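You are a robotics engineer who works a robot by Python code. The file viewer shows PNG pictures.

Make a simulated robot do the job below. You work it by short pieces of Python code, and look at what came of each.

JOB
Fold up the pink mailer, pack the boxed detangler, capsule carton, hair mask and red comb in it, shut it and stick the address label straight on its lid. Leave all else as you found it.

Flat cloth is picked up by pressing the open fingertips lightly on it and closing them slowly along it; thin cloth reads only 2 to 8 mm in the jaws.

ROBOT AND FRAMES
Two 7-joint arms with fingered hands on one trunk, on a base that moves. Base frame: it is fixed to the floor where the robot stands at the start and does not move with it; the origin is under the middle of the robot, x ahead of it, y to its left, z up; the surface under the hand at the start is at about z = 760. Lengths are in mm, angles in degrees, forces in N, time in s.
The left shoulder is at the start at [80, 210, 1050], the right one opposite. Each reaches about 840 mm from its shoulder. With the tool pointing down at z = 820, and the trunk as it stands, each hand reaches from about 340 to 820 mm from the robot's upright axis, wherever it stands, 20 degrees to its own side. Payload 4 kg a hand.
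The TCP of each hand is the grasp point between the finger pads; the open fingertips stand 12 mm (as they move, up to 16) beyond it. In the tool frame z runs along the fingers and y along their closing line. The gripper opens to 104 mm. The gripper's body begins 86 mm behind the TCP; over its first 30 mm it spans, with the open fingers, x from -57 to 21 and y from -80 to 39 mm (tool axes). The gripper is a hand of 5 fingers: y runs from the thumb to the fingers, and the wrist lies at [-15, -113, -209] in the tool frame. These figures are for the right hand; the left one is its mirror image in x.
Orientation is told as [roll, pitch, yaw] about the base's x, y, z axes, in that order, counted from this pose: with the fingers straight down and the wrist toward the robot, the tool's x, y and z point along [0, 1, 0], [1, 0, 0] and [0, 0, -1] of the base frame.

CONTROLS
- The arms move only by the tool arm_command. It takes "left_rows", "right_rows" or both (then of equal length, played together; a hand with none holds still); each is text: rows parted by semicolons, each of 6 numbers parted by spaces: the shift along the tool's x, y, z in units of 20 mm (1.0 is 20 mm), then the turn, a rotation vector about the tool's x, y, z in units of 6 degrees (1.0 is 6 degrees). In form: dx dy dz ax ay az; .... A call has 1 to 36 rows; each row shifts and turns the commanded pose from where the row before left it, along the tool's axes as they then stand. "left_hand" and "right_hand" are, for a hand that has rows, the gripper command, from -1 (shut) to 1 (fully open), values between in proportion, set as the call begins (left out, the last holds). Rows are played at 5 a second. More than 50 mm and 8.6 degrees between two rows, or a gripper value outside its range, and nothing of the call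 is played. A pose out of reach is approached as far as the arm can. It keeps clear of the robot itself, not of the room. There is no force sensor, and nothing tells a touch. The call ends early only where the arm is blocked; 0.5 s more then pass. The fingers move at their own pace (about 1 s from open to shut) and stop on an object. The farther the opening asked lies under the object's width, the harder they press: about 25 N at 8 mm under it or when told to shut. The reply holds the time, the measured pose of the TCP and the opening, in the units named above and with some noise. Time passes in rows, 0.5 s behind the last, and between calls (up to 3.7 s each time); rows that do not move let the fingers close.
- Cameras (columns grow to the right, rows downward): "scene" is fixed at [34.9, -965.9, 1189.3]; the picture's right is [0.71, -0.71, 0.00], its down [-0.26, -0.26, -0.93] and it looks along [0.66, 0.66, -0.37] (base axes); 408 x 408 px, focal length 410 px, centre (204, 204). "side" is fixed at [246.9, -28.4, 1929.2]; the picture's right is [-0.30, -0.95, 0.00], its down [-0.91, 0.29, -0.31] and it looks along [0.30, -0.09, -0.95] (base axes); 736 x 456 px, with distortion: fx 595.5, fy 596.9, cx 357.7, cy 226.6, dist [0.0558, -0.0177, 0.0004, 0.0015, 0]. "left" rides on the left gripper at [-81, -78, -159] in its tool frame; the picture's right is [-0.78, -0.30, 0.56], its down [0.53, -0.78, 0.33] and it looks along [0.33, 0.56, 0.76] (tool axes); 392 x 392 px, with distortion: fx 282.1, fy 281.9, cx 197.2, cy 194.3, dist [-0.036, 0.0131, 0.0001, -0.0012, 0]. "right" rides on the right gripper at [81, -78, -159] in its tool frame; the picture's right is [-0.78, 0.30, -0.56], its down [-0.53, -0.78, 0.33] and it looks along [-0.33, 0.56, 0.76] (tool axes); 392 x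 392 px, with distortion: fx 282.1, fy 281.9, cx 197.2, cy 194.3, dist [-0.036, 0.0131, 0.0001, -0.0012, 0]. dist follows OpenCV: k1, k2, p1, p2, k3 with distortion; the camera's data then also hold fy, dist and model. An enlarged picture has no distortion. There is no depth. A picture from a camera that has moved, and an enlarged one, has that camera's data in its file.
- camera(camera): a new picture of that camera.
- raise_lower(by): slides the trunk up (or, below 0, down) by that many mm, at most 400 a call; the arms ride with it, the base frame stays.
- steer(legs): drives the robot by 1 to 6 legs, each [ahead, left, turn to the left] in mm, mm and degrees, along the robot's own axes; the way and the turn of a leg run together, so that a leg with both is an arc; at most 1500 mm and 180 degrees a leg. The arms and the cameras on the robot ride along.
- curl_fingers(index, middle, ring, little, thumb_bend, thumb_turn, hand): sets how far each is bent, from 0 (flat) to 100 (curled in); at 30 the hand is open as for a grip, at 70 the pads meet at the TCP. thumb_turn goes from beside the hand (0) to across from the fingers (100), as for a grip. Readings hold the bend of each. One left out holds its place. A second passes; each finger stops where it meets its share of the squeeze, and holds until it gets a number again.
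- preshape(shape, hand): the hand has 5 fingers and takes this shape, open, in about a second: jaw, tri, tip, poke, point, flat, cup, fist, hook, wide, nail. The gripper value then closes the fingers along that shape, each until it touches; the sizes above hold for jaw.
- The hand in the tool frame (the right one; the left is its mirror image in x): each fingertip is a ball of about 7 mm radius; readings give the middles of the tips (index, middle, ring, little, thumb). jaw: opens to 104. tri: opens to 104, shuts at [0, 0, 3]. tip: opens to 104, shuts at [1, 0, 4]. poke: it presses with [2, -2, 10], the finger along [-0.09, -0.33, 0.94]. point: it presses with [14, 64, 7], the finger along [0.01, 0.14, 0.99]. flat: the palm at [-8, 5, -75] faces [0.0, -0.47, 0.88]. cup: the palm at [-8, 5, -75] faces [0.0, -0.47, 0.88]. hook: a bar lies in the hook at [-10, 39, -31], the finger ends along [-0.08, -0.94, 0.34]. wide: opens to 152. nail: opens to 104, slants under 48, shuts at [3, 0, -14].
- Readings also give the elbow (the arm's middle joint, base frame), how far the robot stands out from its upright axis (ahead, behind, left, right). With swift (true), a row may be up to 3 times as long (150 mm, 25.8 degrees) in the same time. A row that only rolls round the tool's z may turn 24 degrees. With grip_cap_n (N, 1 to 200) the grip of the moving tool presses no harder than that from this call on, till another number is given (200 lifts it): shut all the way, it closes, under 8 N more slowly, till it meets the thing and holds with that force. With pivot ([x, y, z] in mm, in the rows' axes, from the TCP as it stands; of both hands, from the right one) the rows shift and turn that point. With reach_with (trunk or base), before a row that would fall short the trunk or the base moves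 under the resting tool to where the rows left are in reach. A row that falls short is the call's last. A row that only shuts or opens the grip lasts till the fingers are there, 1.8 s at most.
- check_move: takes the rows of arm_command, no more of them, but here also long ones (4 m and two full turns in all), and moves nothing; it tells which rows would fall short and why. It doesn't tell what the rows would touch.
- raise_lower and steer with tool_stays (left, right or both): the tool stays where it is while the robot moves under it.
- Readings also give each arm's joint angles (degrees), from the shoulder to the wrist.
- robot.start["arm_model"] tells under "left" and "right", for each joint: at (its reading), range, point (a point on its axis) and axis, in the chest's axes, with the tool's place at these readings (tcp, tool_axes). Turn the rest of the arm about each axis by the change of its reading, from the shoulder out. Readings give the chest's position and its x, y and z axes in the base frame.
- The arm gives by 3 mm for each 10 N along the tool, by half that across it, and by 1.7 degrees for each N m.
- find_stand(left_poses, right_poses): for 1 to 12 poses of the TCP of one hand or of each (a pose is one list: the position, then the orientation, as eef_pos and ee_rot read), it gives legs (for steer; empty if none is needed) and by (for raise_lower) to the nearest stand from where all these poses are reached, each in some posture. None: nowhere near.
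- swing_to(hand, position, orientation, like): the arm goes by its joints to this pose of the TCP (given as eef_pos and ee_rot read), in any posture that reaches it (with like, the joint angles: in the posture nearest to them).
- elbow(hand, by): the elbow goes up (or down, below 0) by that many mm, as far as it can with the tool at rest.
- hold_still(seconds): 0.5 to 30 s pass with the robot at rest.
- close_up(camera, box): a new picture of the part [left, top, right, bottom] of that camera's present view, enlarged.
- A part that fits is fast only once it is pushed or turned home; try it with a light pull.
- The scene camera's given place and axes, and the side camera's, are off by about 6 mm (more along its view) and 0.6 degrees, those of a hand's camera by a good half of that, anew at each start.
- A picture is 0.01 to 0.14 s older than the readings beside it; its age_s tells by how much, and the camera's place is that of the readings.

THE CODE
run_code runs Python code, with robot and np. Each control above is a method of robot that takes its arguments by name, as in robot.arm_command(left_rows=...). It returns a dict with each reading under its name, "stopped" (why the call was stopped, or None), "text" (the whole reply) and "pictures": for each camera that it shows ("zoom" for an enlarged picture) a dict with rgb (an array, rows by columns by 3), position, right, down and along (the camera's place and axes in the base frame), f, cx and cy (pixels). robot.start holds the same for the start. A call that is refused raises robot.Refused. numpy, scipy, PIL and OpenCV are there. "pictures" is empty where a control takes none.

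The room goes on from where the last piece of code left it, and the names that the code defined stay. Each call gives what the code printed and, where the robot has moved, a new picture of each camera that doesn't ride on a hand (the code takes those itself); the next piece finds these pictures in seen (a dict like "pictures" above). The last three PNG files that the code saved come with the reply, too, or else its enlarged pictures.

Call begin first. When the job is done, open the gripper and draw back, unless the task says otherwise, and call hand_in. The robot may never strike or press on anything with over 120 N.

Request:
begin()

```text
The code runs in /workdir/runs/start0.
time_s: 0.0
left_eef_pos: [425.6, -44.2, 967.2]
left_ee_rot: [0.0, 0.1, 0.0]
left_finger_gap: 103.7
left_shape: jaw
left_bend: [30.0, 30.0, 30.0, 30.0, 30.0, 97.0]
left_fingertips: [[-5.5, 57.2, 2.3], [10.9, 59.6, 4.1], [27.9, 60.0, 0.8], [42.8, 57.3, -19.3], [-0.5, -59.3, 1.9]]
left_joint angles: [-65.9, 65.1, 24.7, 100.1, -57.0, -115.3, 2.0]
left_elbow: [178.6, -37.4, 906.5]
right_eef_pos: [328.0, -438.8, 1015.8]
right_ee_rot: [0.0, 0.1, 0.0]
right_finger_gap: 103.6
right_shape: jaw
right_bend: [30.0, 30.0, 30.0, 30.0, 30.0, 97.0]
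right_fingertips: [[6.9, 58.2, 3.1], [-10.8, 59.2, 4.3], [-27.9, 59.4, -0.1], [-42.2, 56.8, -18.8], [0.0, -58.6, 2.0]]
right_joint angles: [88.7, 76.2, -28.9, 106.6, 84.5, -115.3, 5.5]
right_elbow: [76.5, -497.7, 960.0]
trunk travel left (down, up): [-425.0, 415.0]
robot x, y, heading: [1.3, 2.5, 0.1]
stands out: [502.0, 270.0, 294.0, 558.0]
chest position: [1.0, -2.6, 1050.9]
chest axes: [[1.0, 0.0, -0.0016], [0.0, 1.0, 0.002], [0.0016, -0.002, 1.0]]
at 0 s; pictures: scene, side
```

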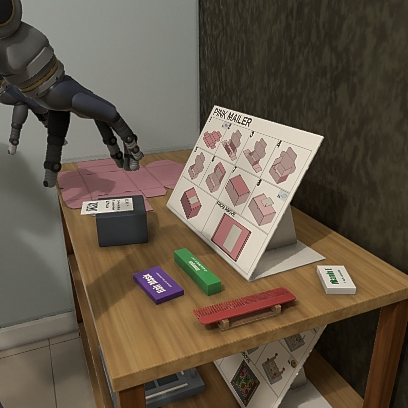

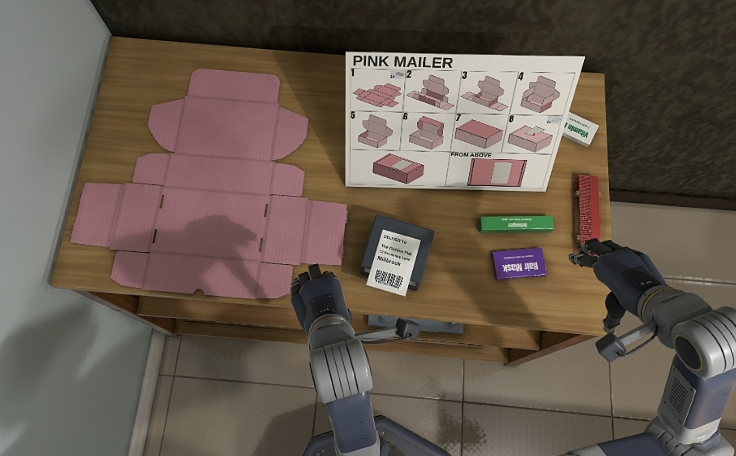

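```python
from PIL import Image
import numpy as np
def save(p,name):
    Image.fromarray(np.asarray(p['rgb']).astype(np.uint8)).save(name)
r=robot.close_up(camera='side',box=[340,45,470,155]); save(r['pictures']['zoom'],'a.png'); print(r['pictures']['zoom']['rgb'].shape)
r=robot.close_up(camera='side',box=[455,45,590,155]); save(r['pictures']['zoom'],'b.png')
r=robot.close_up(camera='side',box=[340,140,560,200]); save(r['pictures']['zoom'],'c.png')
print(robot.start.keys())
print(robot.start['arm_model'])
print({k:v for k,v in r['pictures']['zoom'].items() if k!='rgb'})
```

```text
(454, 736, 3)
dict_keys(['stopped', 'text', 'time_s', 'left_eef_pos', 'left_ee_rot', 'left_finger_gap', 'left_shape', 'left_bend', 'left_fingertips', 'left_joint angles', 'left_elbow', 'right_eef_pos', 'right_ee_rot', 'right_finger_gap', 'right_shape', 'right_bend', 'right_fingertips', 'right_joint angles', 'right_elbow', 'trunk travel left (down, up)', 'robot x, y, heading', 'stands out', 'chest position', 'chest axes', 'pictures', 'arm_model'])
{'left': {'at': [-65.87, 65.05, 24.69, 100.12, -56.97, -115.28, 1.99], 'range': [[-107.0, 107.0], [-66.0, 124.0], [-147.0, 147.0], [2.0, 147.0], [-164.0, 164.0], [-115.0, 115.0], [-172.0, 172.0]], 'point': [[78.2, 212.3, 69.8], [78.3, 212.1, -0.2], [111.7, 137.6, -38.0], [178.9, -32.8, -142.6], [214.2, -18.7, -52.1], [308.6, -24.6, 128.6], [350.8, -24.7, 72.8]], 'axis': [[-0.0016, 0.002, 1.0], [-0.9126, -0.4088, -0.0007], [-0.3713, 0.8283, 0.4195], [-0.7578, -0.5314, 0.3785], [-0.4629, 0.029, -0.8859], [-0.0277, -0.9994, -0.0183], [-0.6034, 0.0021, 0.7974]], 'slides': [False, False, False, False, False, False, False], 'tcp': [422.5, -40.1, -80.4], 'tool_axes': [[-0.0001, 1.0, -0.0027], [1.0, 0.0001, 0.002], [0.002, -0.0027, -1.0]]}, 'right': {'at': [88.72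, 76.21, -28.92, 106.55, 84.51, -115.26, 5.47], 'range': [[-107.0, 107.0], [-66.0, 124.0], [-147.0, 147.0], [2.0, 147.0], [-164.0, 164.0], [-115.0, 115.0], [-172.0, 172.0]], 'point': [[78.2, -207.7, 70.7], [78.3, -207.9, 0.7], [80.3, -295.3, -20.6], [75.2, -495.4, -87.3], [116.2, -467.1, -2.8], [210.1, -449.0, 177.4], [252.3, -449.2, 121.6]], 'axis': [[0.0016, -0.002, -1.0], [-0.9997, -0.0223, -0.0016], [0.0221, -0.9714, -0.2363], [-0.8733, -0.1338, 0.4685], [0.4603, 0.0888, 0.8833], [0.0756, -0.9953, 0.0607], [0.6035, -0.0028, -0.7974]], 'slides': [False, False, False, False, False, False, False], 'tcp': [324.0, -434.7, -31.6], 'tool_axes': [[0.0005, 1.0, -0.0032], [1.0, -0.0005, 0.0021], [0.0021, -0.0032, -1.0]]}}
{'position': array([ 246.9,  -28.4, 1929.2]), 'right': array([-0.3012, -0.9536,  0.    ]), 'down': array([-0.9067,  0.2863, -0.3098]), 'along': array([ 0.2954, -0.0933, -0.9508]), 'f': 2005.9, 'cx': 59.6, 'cy': 416.9, 'age_s': 0.027}
at 0 s; pictures: a.png, b.png, c.png
```

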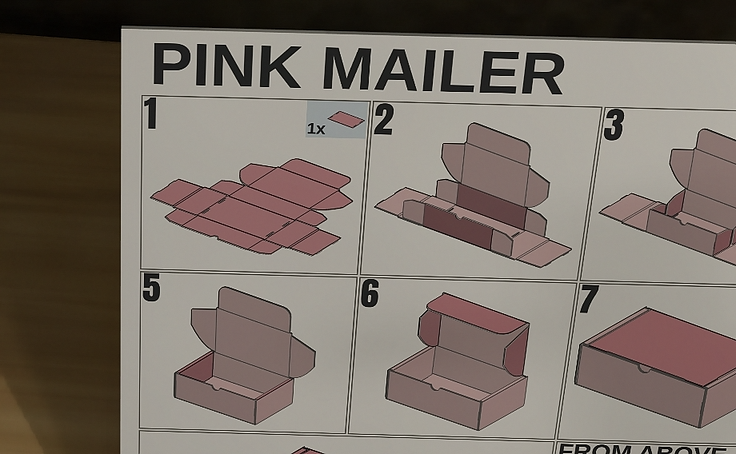

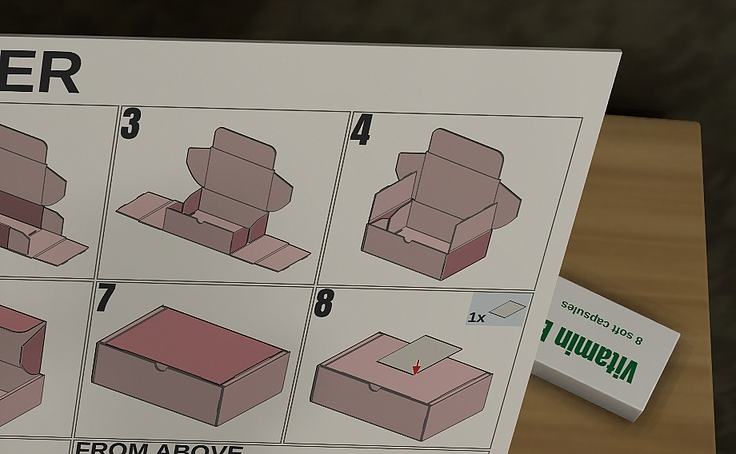

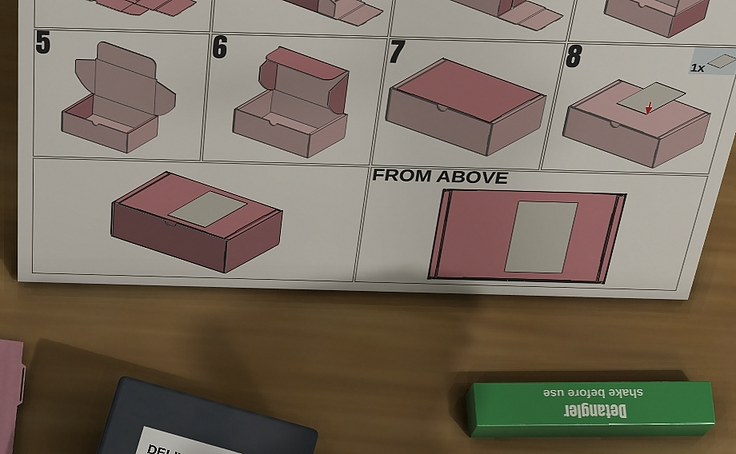

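```python
r=robot.close_up(camera='side',box=[60,55,360,310]); save(r['pictures']['zoom'],'a.png'); Z0=r['pictures']['zoom']
r=robot.close_up(camera='side',box=[60,160,220,300]); save(r['pictures']['zoom'],'b.png'); Z1=r['pictures']['zoom']
r=robot.close_up(camera='side',box=[210,170,370,305]); save(r['pictures']['zoom'],'c.png'); Z2=r['pictures']['zoom']
```

```text
at 0 s; pictures: a.png, b.png, c.png
```

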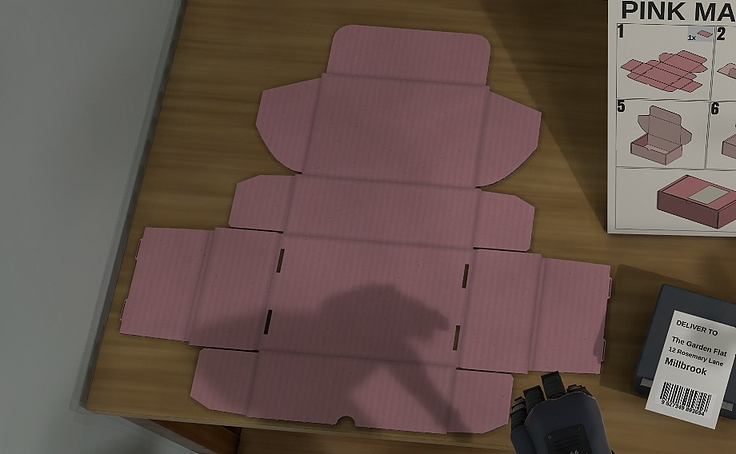

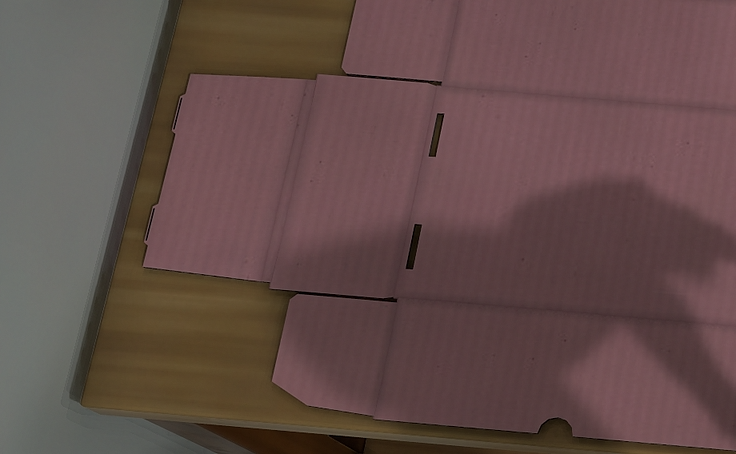

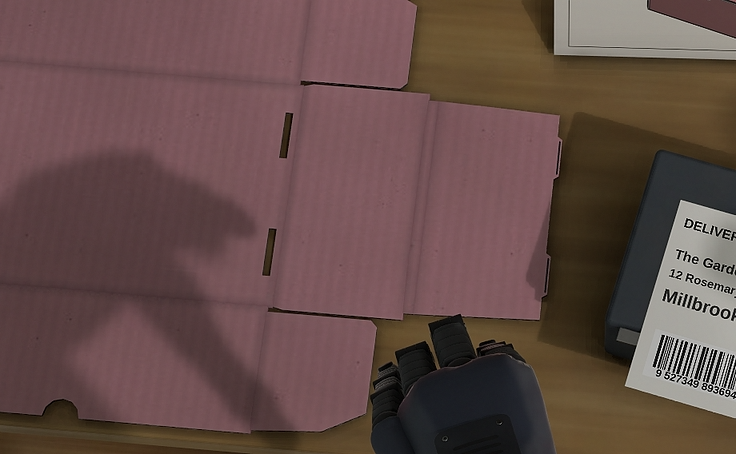

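```python
r=robot.close_up(camera='side',box=[400,65,522,140]); save(r['pictures']['zoom'],'a.png')
r=robot.close_up(camera='side',box=[340,200,480,305]); save(r['pictures']['zoom'],'b.png'); Z3=r['pictures']['zoom']
r=robot.close_up(camera='side',box=[460,150,640,290]); save(r['pictures']['zoom'],'c.png'); Z4=r['pictures']['zoom']
```

```text
at 0 s; pictures: a.png, b.png, c.png
```

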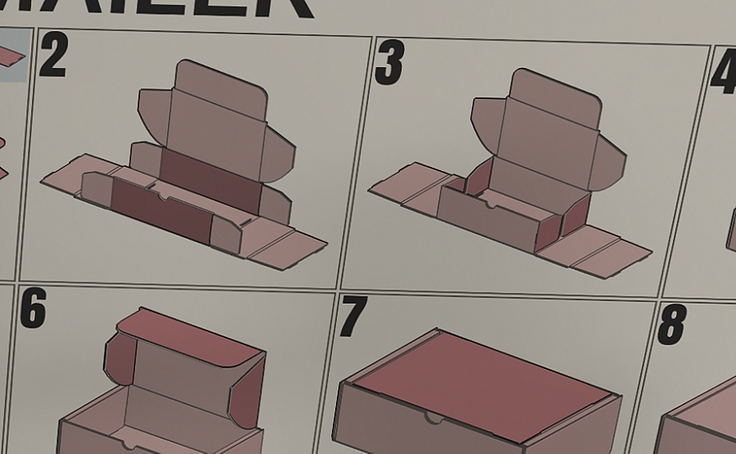

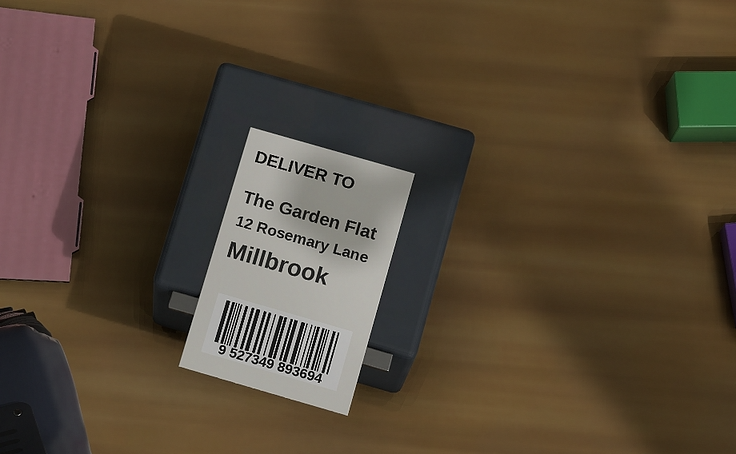

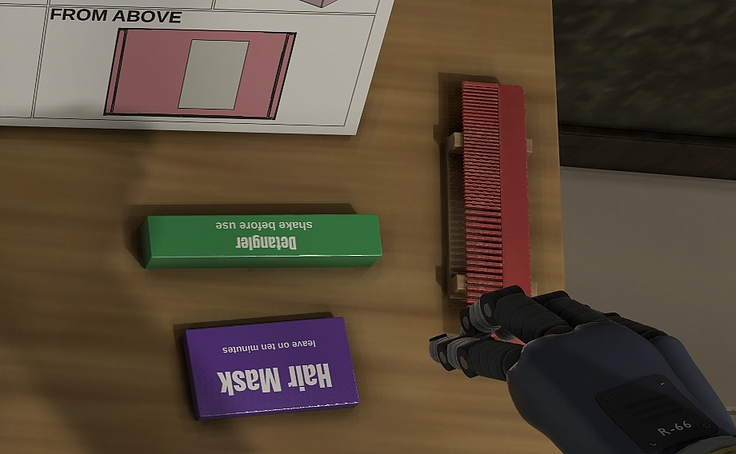

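```python
import cv2
from scipy.spatial.transform import Rotation as Rot
np.set_printoptions(precision=1,suppress=True,linewidth=150)
def ray(p,u,v):
    if 'dist' in p and p['dist'] is not None:
        K=np.array([[p['f'],0,p['cx']],[0,p.get('fy',p['f']),p['cy']],[0,0,1.]])
        xy=cv2.undistortPoints(np.array([[[u,v]]],float),K,np.array(p['dist'],float))[0,0]
    else:
        xy=np.array([(u-p['cx'])/p['f'],(v-p['cy'])/p['f']])
    d=np.array(p['along'])+xy[0]*np.array(p['right'])+xy[1]*np.array(p['down'])
    return np.array(p['position'],float),d/np.linalg.norm(d)
def onz(p,u,v,z=760):
    o,d=ray(p,u,v); return o+d*(z-o[2])/d[2]
def proj(p,X):
    X=np.atleast_2d(np.array(X,float))-np.array(p['position'])
    c=np.stack([X@np.array(p['right']),X@np.array(p['down']),X@np.array(p['along'])],1)
    if 'dist' in p and p['dist'] is not None:
        K=np.array([[p['f'],0,p['cx']],[0,p.get('fy',p['f']),p['cy']],[0,0,1.]])
        return cv2.projectPoints(c,np.zeros(3),np.zeros(3),K,np.array(p['dist'],float))[0][:,0]
    return np.stack([p['cx']+p['f']*c[:,0]/c[:,2],p['cy']+p['f']*c[:,1]/c[:,2]],1)
def tri(*obs):
    A=np.zeros((3,3));b=np.zeros(3)
    rs=[ray(*o) for o in obs]
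    for o,d in rs:
        M=np.eye(3)-np.outer(d,d);A+=M;b+=M@o
    X=np.linalg.solve(A,b)
    return X,[round(float(np.linalg.norm((np.eye(3)-np.outer(d,d))@(X-o))),1) for o,d in rs]
pts={'base FL':(258,350),'base FR':(456,368),'base BL':(284,232),'base BR':(473,249),
'front wall FL':(246,417),'front FR':(447,433),'front earL':(191,398),'front earR':(508,420),
'back top L':(297,175),'back top R':(478,187),'lid top L':(324,73),'lid top R':(488,86),'tuck L':(335,26),'tuck R':(490,37),
'Lwall top B':(216,228),'Lwall top F':(189,345),'Linner end B':(145,227),'Linner end F':(120,333),
'Rwall top B':(542,254),'Rwall top F':(528,373),'Rinner end B':(610,265),'Rinner end F':(601,373),
'lidearL':(262,90),'lidearR':(541,111),'table FL':(88,409),'table front':(400,432)}
for k,(u,v) in pts.items(): print(k,onz(Z0,u,v,762))
S=robot.start['pictures']['side'];SC=robot.start['pictures']['scene']
print({k:v for k,v in S.items() if k!='rgb'})
for k,(u,v) in {'tFL':(53,285),'tBL':(110,36),'tBR':(605,73),'tFR':(607,335),'cardFL':(346,186),'cardFR':(546,192)}.items(): print(k,onz(S,u,v,760))
```

```text
base FL [685.8 275.4 762. ]
base FR [597.7  66.4 762. ]
base BL [818.7 217.7 762. ]
base BR [731.   11.1 762. ]
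front wall FL [613.6 303.5 762. ]
front FR [528.8  94.7 762. ]
front earL [653.5 358.  762. ]
front earR [522.5  26.4 762. ]
back top L [886.3 187.7 762. ]
back top R [805.8 -15.  762. ]
lid top L [1012.2  126.9  762. ]
lid top R [933.5 -62.  762. ]
tuck L [1073.7   99.2  762. ]
tuck R [999.6 -82.5 762. ]
Lwall top B [847.8 293.1 762. ]
Lwall top F [715.3 349.  762. ]
Linner end B [874.3 372.6 762. ]
Linner end F [753.1 421.6 762. ]
Rwall top B [700.7 -64.2 762. ]
Rwall top F [567.6  -9.5 762. ]
Rinner end B [ 663.6 -136.   762. ]
Rinner end F [542.9 -88.  762. ]
lidearL [1012.   204.9  762. ]
lidearR [ 880.7 -114.8  762. ]
table FL [675.6 469.7 762. ]
table front [545.5 144.1 762. ]
{'position': array([ 246.9,  -28.4, 1929.2]), 'right': array([-0.3, -1. ,  0. ]), 'down': array([-0.9,  0.3, -0.3]), 'along': array([ 0.3, -0.1, -1. ]), 'f': 595.5, 'cx': 357.7, 'cy': 226.6, 'fy': 596.9, 'dist': array([ 0.1, -0. ,  0. ,  0. ,  0. ]), 'model': 'radial', 'age_s': 0.027}
tFL [676.4 468.5 760. ]
tBL [1213.8  257.5  760. ]
tBR [ 786.4 -774.7  760. ]
tFR [ 256.5 -535.1  760. ]
cardFL [ 703.4 -146.7  760. ]
cardFR [ 564.1 -541.3  760. ]
at 0 s; pictures: none, as the robot has not moved
```

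```python
import time
TH=np.radians(-22.7)
U=np.array([np.cos(TH),np.sin(TH),0]);V=np.array([-np.sin(TH),np.cos(TH),0]);W=np.array([0,0,1.])
RT=np.stack([U,V,W],1)   # table->base
def T2B(p): return RT@np.array(p,float)
def B2T(p): return RT.T@np.array(p,float)
def rect(p,u0,u1,v0,v1,z=762,s=1.5,grid=50,name=None):
    H=int((u1-u0)*s);Wd=int((v1-v0)*s)
    uu,vv=np.meshgrid(u1-np.arange(H)/s,v1-np.arange(Wd)/s,indexing='ij')
    X=uu[...,None]*U+vv[...,None]*V+np.array([0,0,z])
    px=proj(p,X.reshape(-1,3)).reshape(H,Wd,2).astype(np.float32)
    im=cv2.remap(np.asarray(p['rgb']).astype(np.uint8),px[...,0],px[...,1],cv2.INTER_CUBIC)
    if grid:
        ov=im.copy()
        for u in range(int(np.ceil(u0/grid))*grid,int(u1),grid):
            y=int((u1-u)*s);cv2.line(ov,(0,y),(Wd,y),(255,255,0),1);cv2.putText(im,str(u),(2,y-2),0,0.4,(255,255,255),1);cv2.putText(ov,str(u),(2,y-2),0,0.4,(255,255,255),1)
        for v in range(int(np.ceil(v0/grid))*grid,int(v1),grid):
            x=int((v1-v)*s);cv2.line(ov,(x,0),(x,H),(255,255,0),1);cv2.putText(im,str(v),(x+2,12),0,0.4,(255,255,255),1);cv2.putText(ov,str(v),(x+2,12),0,0.4,(255,255,255),1)
        im=cv2.addWeighted(im,0.75,ov,0.25,0)
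    if name: Image.fromarray(im).save(name)
    return im
rect(Z0,420,1060,60,740,name='a.png',s=1.5)
for k,(u,v) in pts.items(): print(k,B2T(onz(Z0,u,v,762)))
L=robot.camera(camera='left')['pictures']['left'];R=robot.camera(camera='right')['pictures']['right']
Image.fromarray(np.hstack([L['rgb'],R['rgb']]).astype(np.uint8)).resize((1568,784)).save('b.png')
rect(S,150,1100,-600,800,name='c.png',s=0.9,grid=100)
```

```text
base FL [526.4 518.8 762. ]
base FR [525.8 292.  762. ]
base BL [671.3 516.8 762. ]
base BR [670.1 292.3 762. ]
front wall FL [448.9 516.8 762. ]
front FR [451.2 291.5 762. ]
front earL [464.7 582.4 762. ]
front earR [471.8 226.  762. ]
back top L [745.2 515.2 762. ]
back top R [749.2 297.1 762. ]
lid top L [884.8 507.7 762. ]
lid top R [885.1 303.1 762. ]
tuck L [952.2 505.9 762. ]
tuck R [954.  309.6 762. ]
Lwall top B [669.1 597.5 762. ]
Lwall top F [525.2 598.  762. ]
Linner end B [662.8 681.2 762. ]
Linner end F [532.1 679.5 762. ]
Rwall top B [671.2 211.2 762. ]
Rwall top F [527.3 210.3 762. ]
Rinner end B [664.7 130.7 762. ]
Rinner end F [534.7 128.4 762. ]
lidearL [854.5 579.5 762. ]
lidearR [856.8 234.  762. ]
table FL [442.  694.1 762. ]
table front [447.7 343.5 762. ]
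at 0 s; pictures: a.png, b.png, c.png
```

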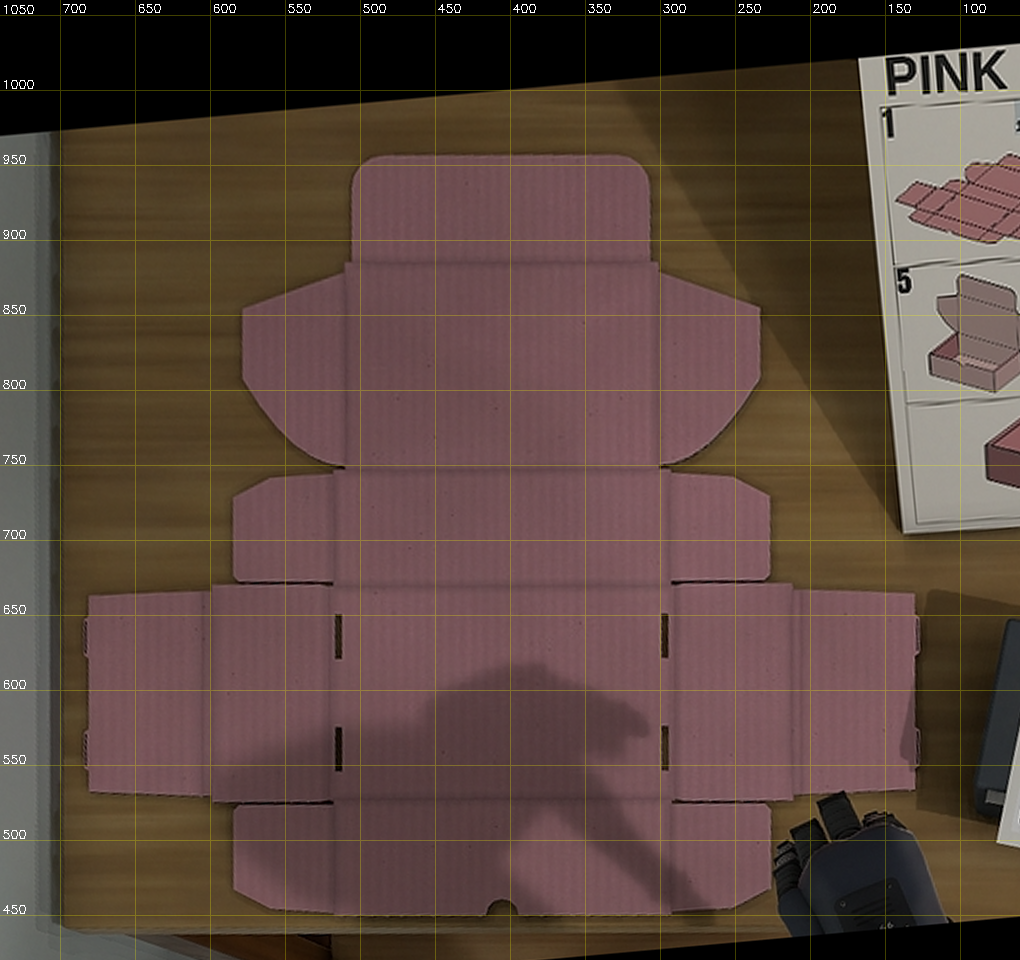

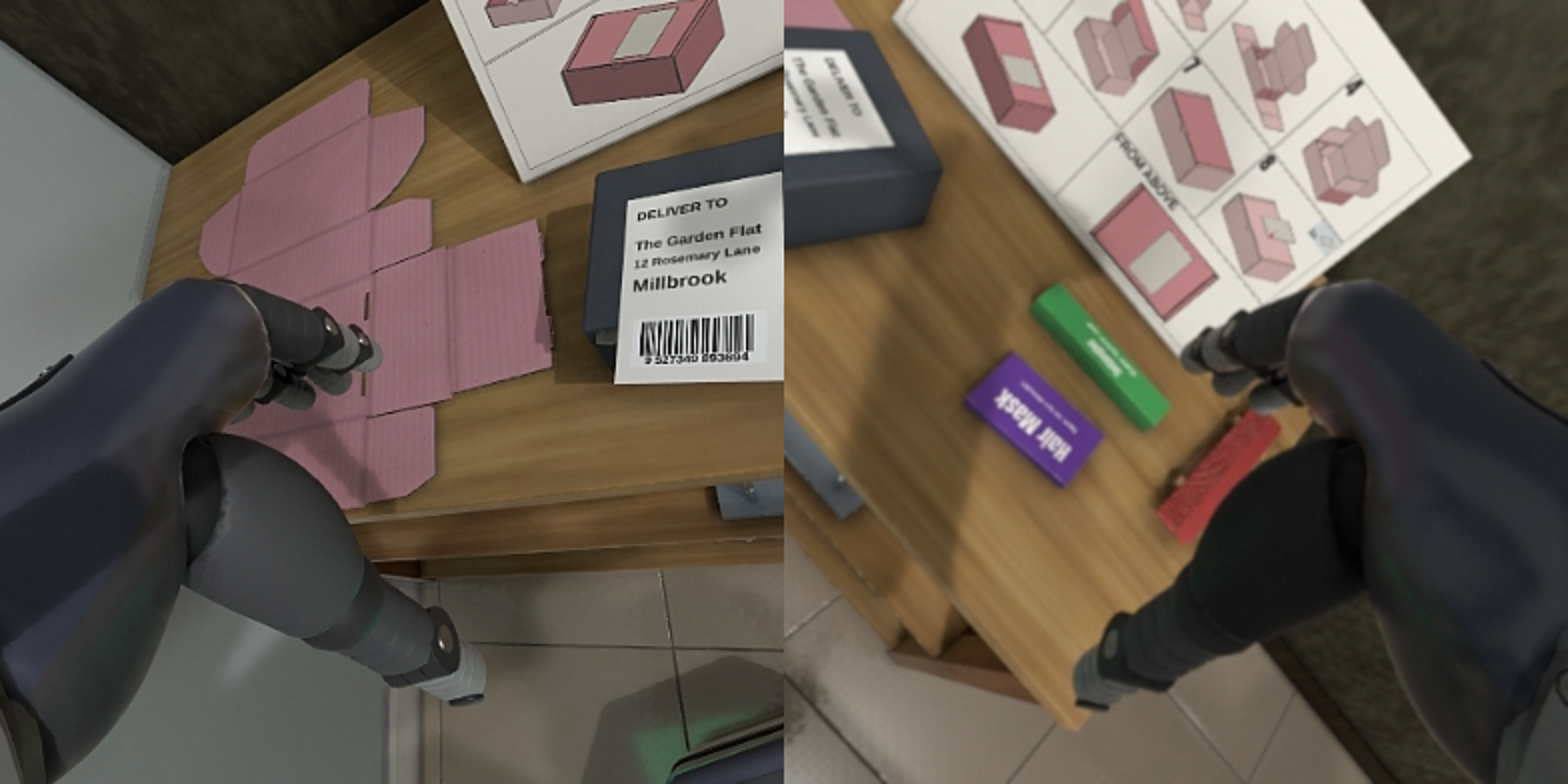

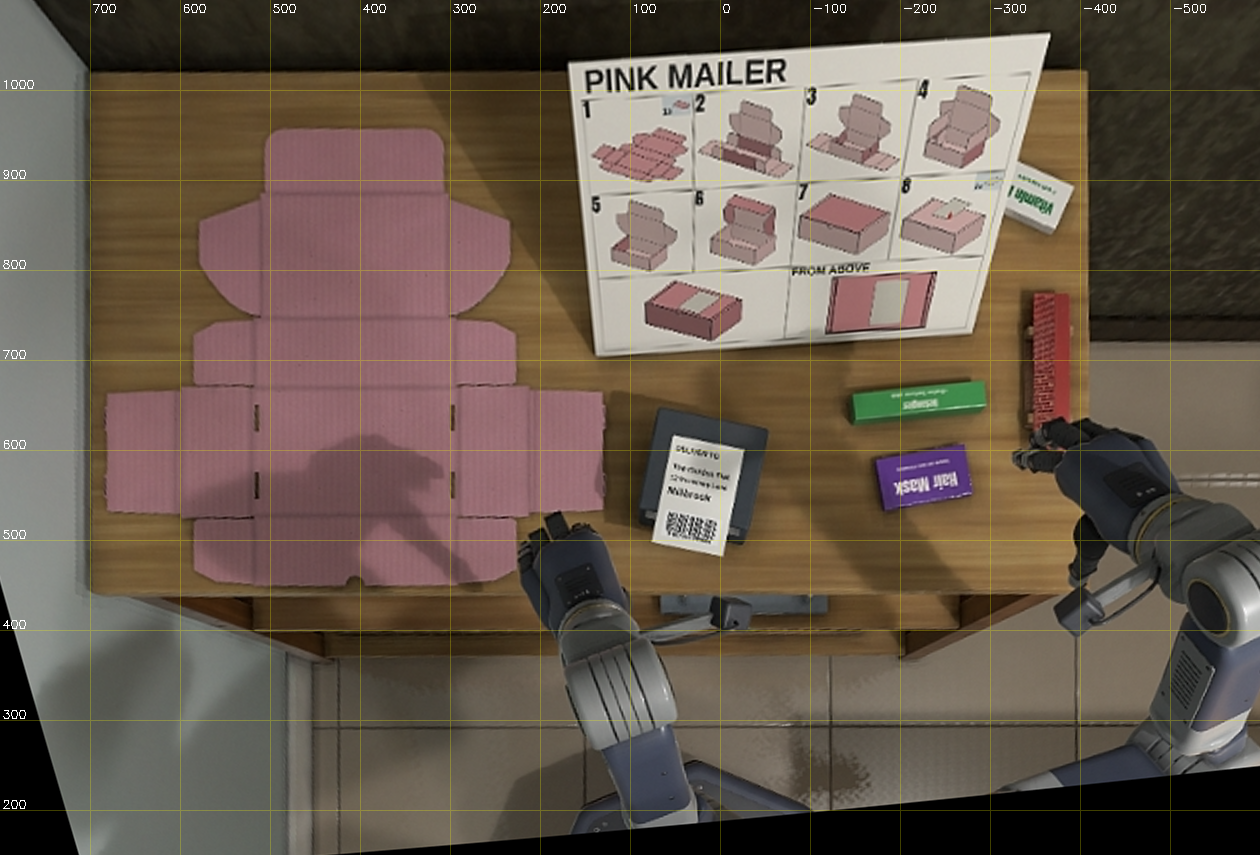

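```python
r=robot.close_up(camera='scene',box=[45,135,195,225]); save(r['pictures']['zoom'],'a.png'); 
r=robot.close_up(camera='side',box=[100,280,500,456]); save(r['pictures']['zoom'],'b.png'); Zb=r['pictures']['zoom']
r=robot.close_up(camera='scene',box=[110,230,380,350]); save(r['pictures']['zoom'],'c.png'); Zc=r['pictures']['zoom']
for uv in [(165,340),(145,455),(153,340),(128,455)]: print(B2T(onz(S,*uv,0)),B2T(onz(S,*uv,80)))
```

```text
[431.5 703.9   0. ] [423.5 677.6  80. ]
[ 92.5 696.2   0. ] [ 98.6 670.2  80. ]
[428.3 741.7   0. ] [420.5 713.8  80. ]
[ 88.5 746.6   0. ] [ 94.7 718.5  80. ]
at 0 s; pictures: a.png, b.png, c.png
```

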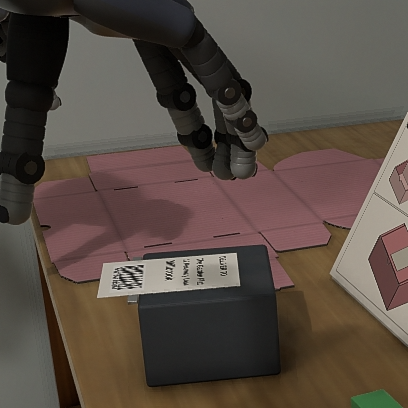

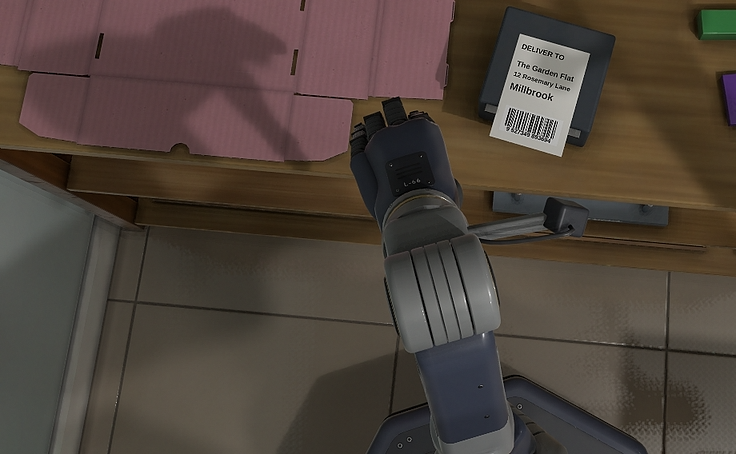

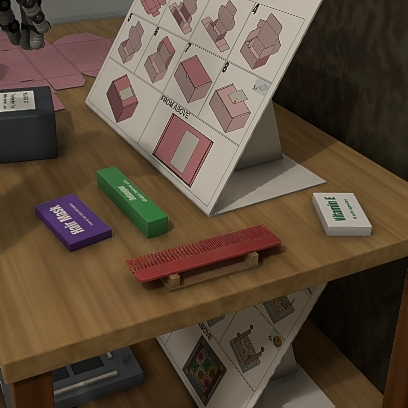

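```python
R0=np.array([[0,1,0],[1,0,0],[0,0,-1.]]).T
def rpy2R(r): return Rot.from_euler('xyz',r,degrees=True).as_matrix()@R0
def R2rpy(R): return Rot.from_matrix(R@R0.T).as_euler('xyz',degrees=True)
ST=dict(robot.start)
def upd(r):
    for k,v in r.items():
        if k not in('pictures',): ST[k]=v
    return r
def pose(h):  # measured, table frame
    return B2T(ST[h+'_eef_pos']), RT.T@rpy2R(ST[h+'_ee_rot'])
def tips(h):
    p,R=pose(h); return p+np.array(ST[h+'_fingertips'])@R.T
AM=robot.start['arm_model']
def fk(h,q):
    m=AM[h];R=np.eye(3);t=np.zeros(3);P=[];A=[]
    for i in range(7):
        a=np.array(m['axis'][i]);a=a/np.linalg.norm(a);p=np.array(m['point'][i])
        P.append(R@p+t);A.append(R@a)
        Ri=Rot.from_rotvec(a*np.radians(q[i]-m['at'][i])).as_matrix()
        t=t+R@(p-Ri@p);R=R@Ri
    return R@np.array(m['tcp'])+t,R@np.array(m['tool_axes']).T,np.array(P),np.array(A)
ims=[]
shapes={}
for s in ['jaw','poke','point','flat','hook','nail','wide','cup']:
    r=upd(robot.preshape(shape=s,hand='right'))
    shapes[s]=(r['right_bend'],r['right_fingertips'])
    print(s,r['right_bend'],r['right_fingertips'],r['right_finger_gap'])
    z=robot.close_up(camera='scene',box=[0,20,190,210])['pictures']['zoom']
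    ims.append(z['rgb'])
Image.fromarray(np.vstack([np.hstack(ims[:4]),np.hstack(ims[4:])]).astype(np.uint8)).save('a.png')
print(r['text'])
```

```text
jaw [30.0, 30.0, 30.0, 30.0, 30.0, 97.0] [[6.9, 58.2, 3.1], [-10.8, 59.2, 4.3], [-27.9, 59.4, -0.1], [-42.2, 56.8, -18.8], [0.0, -58.6, 2.0]] 103.6
poke [67.0, 92.0, 92.0, 93.0, 100.0, 93.0] [[1.1, 4.9, 5.4], [-9.7, -3.9, -44.7], [-25.1, -7.4, -50.8], [-37.7, -8.8, -56.8], [10.3, -0.1, -37.7]] 0.0
point [27.0, 99.0, 98.0, 96.0, 100.0, 63.0] [[13.9, 65.2, -1.6], [-10.3, -8.5, -55.1], [-25.2, -9.6, -58.7], [-38.3, -11.5, -61.4], [18.8, 32.7, -26.0]] 0.0
flat [2.0, 6.0, 6.0, 11.0, 34.0, 15.0] [[12.4, 93.7, -21.3], [-11.2, 98.1, -11.5], [-31.8, 92.4, -17.2], [-56.2, 68.9, -28.9], [42.5, 56.0, -48.0]] 96.2
hook [59.0, 50.0, 53.0, 63.0, 34.0, 13.0] [[7.9, 34.5, -16.8], [-10.9, 39.0, -8.9], [-27.9, 34.4, -13.6], [-47.6, 24.6, -29.0], [49.0, 50.3, -42.5]] 39.9
nail [30.0, 91.0, 92.0, 95.0, 33.0, 90.0] [[0.5, 57.8, 1.9], [-8.7, -2.9, -44.8], [-25.9, -5.4, -51.3], [-37.6, -7.7, -59.0], [7.0, -54.9, 2.9]] 99.3
wide [15.0, 18.0, 18.0, 9.0, 0.0, 100.0] [[6.2, 81.3, -13.4], [-11.2, 80.2, -11.9], [-29.3, 77.1, -13.2], [-46.9, 71.7, -31.5], [1.9, -83.2, -13.8]] 151.0
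cup [0.0, 0.0, 0.0, 0.0, 13.0, 26.0] [[18.8, 99.5, -27.8], [-9.4, 110.3, -24.6], [-36.7, 99.5, -25.8], [-62.2, 77.0, -38.7], [59.9, 36.1, -33.0]] 57.5
time_s: 8.6
left_eef_pos: [425.5, -44.1, 967.0]
left_ee_rot: [0.0, 0.1, 0.0]
left_finger_gap: 103.7
left_shape: jaw
left_bend: [30.0, 30.0, 30.0, 30.0, 30.0, 97.0]
left_fingertips: [[-5.5, 57.2, 2.3], [10.9, 59.6, 4.1], [27.9, 60.0, 0.8], [42.8, 57.3, -19.3], [-0.5, -59.3, 1.9]]
left_joint angles: [-65.9, 65.1, 24.7, 100.1, -57.0, -115.3, 2.0]
left_elbow: [178.6, -37.4, 906.5]
right_eef_pos: [328.0, -439.0, 1016.0]
right_ee_rot: [0.1, 0.1, 0.0]
right_finger_gap: 57.5
right_shape: cup
right_bend: [0.0, 0.0, 0.0, 0.0, 13.0, 26.0]
right_fingertips: [[18.8, 99.5, -27.8], [-9.4, 110.3, -24.6], [-36.7, 99.5, -25.8], [-62.2, 77.0, -38.7], [59.9, 36.1, -33.0]]
right_joint angles: [88.7, 76.3, -28.9, 106.4, 84.5, -115.3, 5.5]
right_elbow: [76.5, -497.7, 960.0]
trunk travel left (down, up): [-425.0, 415.0]
robot x, y, heading: [1.3, 2.5, 0.1]
stands out: [502.0, 270.0, 294.0, 558.0]
chest position: [1.0, -2.6, 1050.9]
chest axes: [[1.0, 0.0, -0.0016], [0.0, 1.0, 0.002], [0.0016, -0.002, 1.0]]
at 9 s; pictures: scene, side, a.png
```

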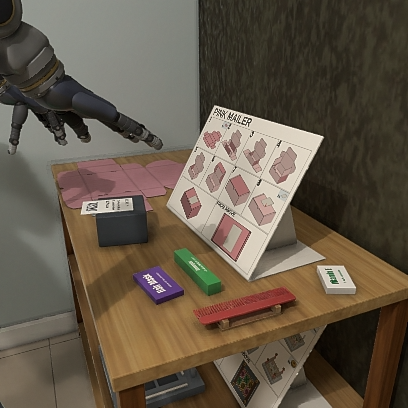

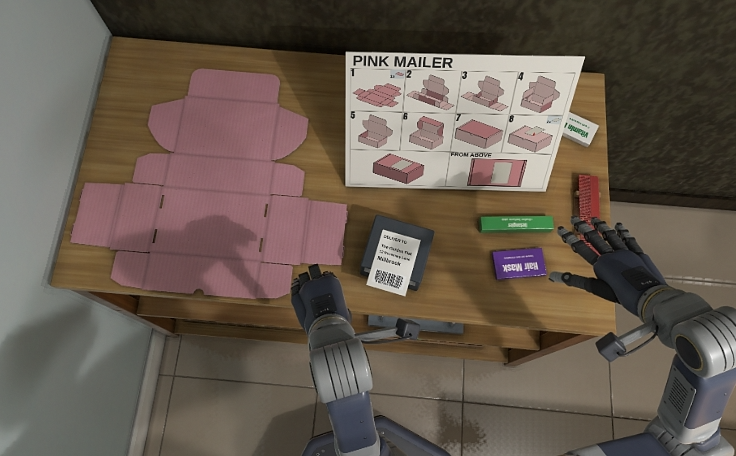

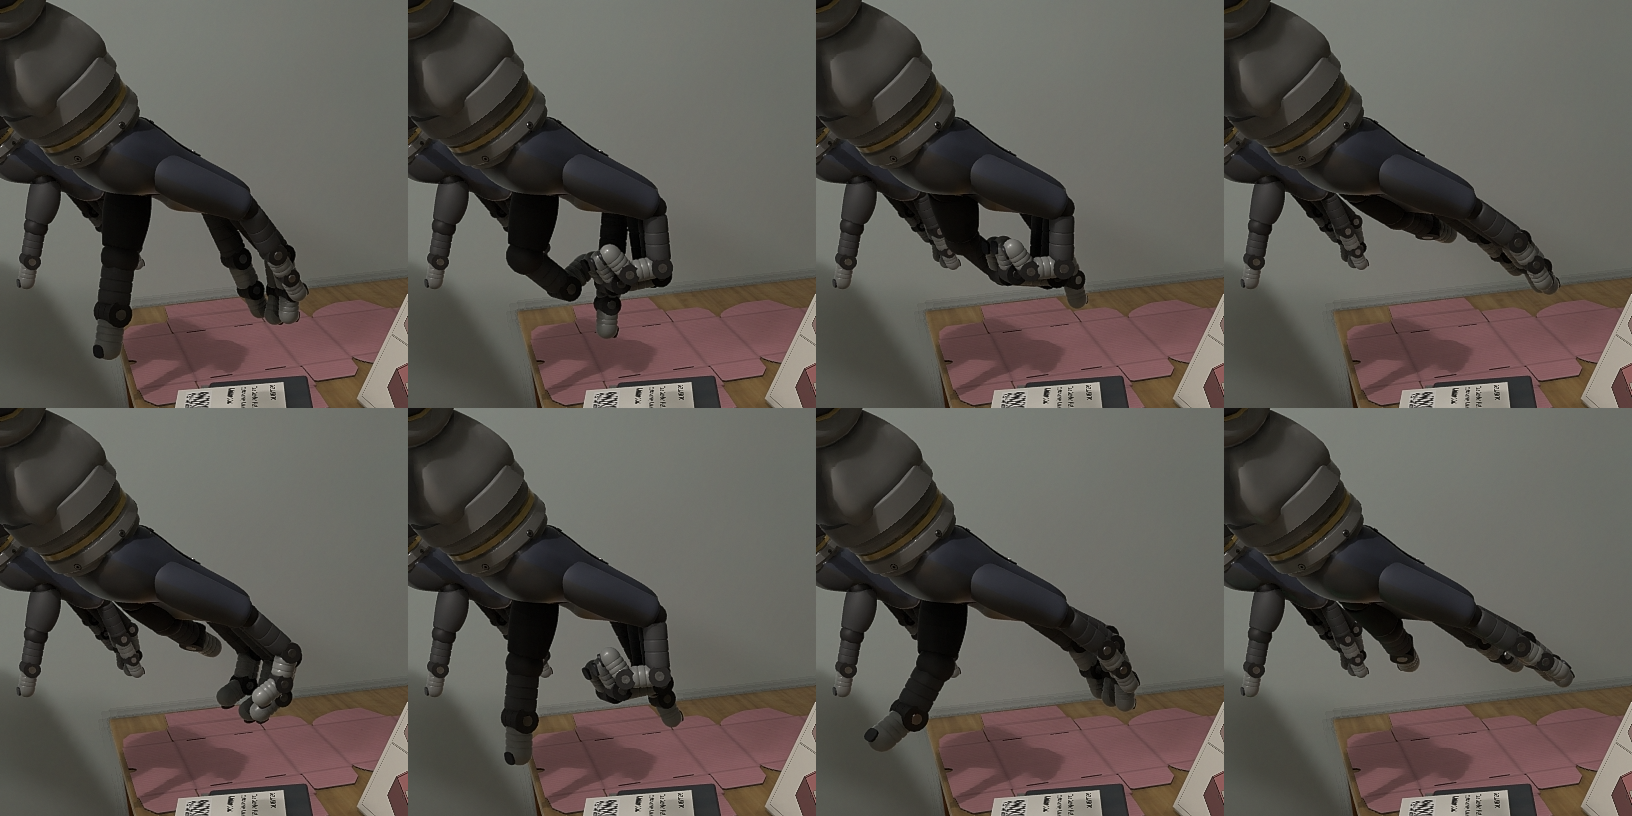

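```python
CURL={}
ims=[]
for c in [0,15,30,45,60,70,85,100]:
    r=upd(robot.curl_fingers(index=c,middle=c,ring=c,little=c,thumb_bend=0,thumb_turn=0 if c>0 else 0,hand='right'))
    CURL[c]=np.array(r['right_fingertips']);print(c,r['right_bend'],r['right_fingertips'])
    ims.append(robot.close_up(camera='scene',box=[0,20,190,210])['pictures']['zoom']['rgb'])
Image.fromarray(np.vstack([np.hstack(ims[:4]),np.hstack(ims[4:])]).astype(np.uint8)).save('a.png')
upd(robot.curl_fingers(index=0,middle=0,ring=0,little=0,hand='right'))
THB={}
for tt in [0,50,100]:
  for tb in [0,30,70,100]:
    r=upd(robot.curl_fingers(thumb_bend=tb,thumb_turn=tt,hand='right'))
    THB[(tb,tt)]=np.array(r['right_fingertips'][4]);print(tb,tt,r['right_bend'][4:],r['right_fingertips'][4])
upd(robot.preshape(shape='nail',hand='right'))
ims=[]
for g in [1,0.3,0,-0.2,-0.4,-0.6,-0.8,-1]:
    r=upd(robot.arm_command(right_rows='0 0 0 0 0 0',right_hand=g))
    print(g,r['right_finger_gap'],r['right_bend'],r['right_fingertips'][0],r['right_fingertips'][4])
    ims.append(robot.close_up(camera='scene',box=[15,100,125,210])['pictures']['zoom']['rgb'])
Image.fromarray(np.vstack([np.hstack(ims[:4]),np.hstack(ims[4:])]).astype(np.uint8)).save('b.png')
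```

```text
0 [0.0, 0.0, 0.0, 0.0, 4.0, 0.0] [[12.1, 98.0, -26.7], [-11.2, 105.7, -18.4], [-31.9, 98.6, -23.8], [-54.8, 76.1, -37.0], [106.6, -44.8, -88.9]]
15 [14.0, 15.0, 15.0, 14.0, 0.0, 3.0] [[9.0, 79.5, -8.9], [-11.3, 85.4, -1.9], [-30.1, 80.4, -8.6], [-50.4, 67.0, -27.1], [106.9, -45.4, -89.7]]
30 [30.0, 30.0, 30.0, 31.0, 0.0, 3.0] [[5.7, 58.4, 3.5], [-11.4, 59.4, 3.9], [-28.0, 60.6, 0.1], [-46.5, 54.8, -18.1], [106.9, -45.4, -89.7]]
45 [32.0, 45.0, 44.0, 45.0, 0.0, 3.0] [[6.8, 56.1, 4.3], [-10.4, 39.7, 2.9], [-26.4, 40.6, 1.0], [-46.8, 40.1, -12.1], [106.9, -45.4, -89.7]]
60 [51.0, 60.0, 60.0, 51.0, 0.0, 3.0] [[5.8, 29.0, 6.5], [-11.4, 20.6, 3.6], [-27.4, 19.7, 1.0], [-50.8, 31.1, -11.0], [106.9, -45.4, -89.7]]
70 [70.0, 69.0, 70.0, 70.0, 0.0, 3.0] [[5.6, 6.9, 4.1], [-11.0, 8.3, 4.6], [-28.2, 9.2, 0.4], [-49.7, 8.5, -13.1], [106.9, -45.4, -89.7]]
85 [77.0, 81.0, 80.0, 80.0, 0.0, 3.0] [[5.5, -8.6, -8.1], [-9.8, -12.7, -17.8], [-24.9, -14.3, -18.9], [-40.6, -11.3, -25.9], [106.9, -45.4, -89.7]]
100 [85.0, 93.0, 92.0, 91.0, 0.0, 3.0] [[3.8, -17.2, -26.2], [-9.0, -17.6, -43.8], [-22.4, -22.0, -47.5], [-39.1, -22.2, -50.2], [106.9, -45.4, -89.7]]
0 0 [0.0, 3.0] [106.6, -47.1, -90.4]
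30 0 [29.0, 1.0] [107.2, -28.1, -79.9]
70 0 [34.0, 16.0] [91.5, 14.4, -59.8]
100 0 [96.0, 29.0] [58.0, 39.8, -50.2]
0 50 [18.0, 40.0] [74.9, -61.7, -27.8]
30 50 [31.0, 50.0] [70.8, -56.9, -20.6]
70 50 [32.0, 46.0] [63.4, -20.2, -11.0]
100 50 [95.0, 24.0] [40.5, 30.8, -28.7]
0 100 [11.0, 50.0] [66.4, -71.3, -25.0]
30 100 [32.0, 97.0] [6.1, -60.0, 0.9]
70 100 [32.0, 100.0] [-2.4, -18.2, 6.1]
100 100 [14.0, 94.0] [3.1, 12.0, -1.1]
1 101.8 [31.0, 93.0, 95.0, 96.0, 30.0, 97.0] [-0.3, 57.0, 2.7] [0.9, -59.1, 1.9]
0.3 69.7 [47.0, 93.0, 95.0, 97.0, 43.0, 100.0] [-0.6, 37.3, 1.9] [-0.3, -40.3, 2.9]
0 52.3 [57.0, 93.0, 95.0, 96.0, 38.0, 100.0] [0.0, 33.3, -10.9] [-0.1, -34.1, -12.1]
-0.2 42.2 [63.0, 93.0, 95.0, 96.0, 41.0, 100.0] [1.5, 27.8, -14.1] [0.9, -28.6, -14.6]
-0.4 31.9 [70.0, 93.0, 95.0, 96.0, 50.0, 100.0] [1.9, 23.0, -13.5] [1.6, -23.7, -14.7]
-0.6 20.2 [72.0, 93.0, 95.0, 96.0, 50.0, 100.0] [3.2, 17.0, -13.7] [2.1, -18.2, -15.4]
-0.8 9.7 [74.0, 93.0, 95.0, 96.0, 50.0, 100.0] [2.3, 12.0, -13.6] [3.2, -12.0, -15.0]
-1 0.0 [76.0, 93.0, 95.0, 97.0, 51.0, 100.0] [4.5, 3.5, -13.1] [3.2, -6.9, -15.7]
at 44 s; pictures: scene, side, a.png, b.png
```

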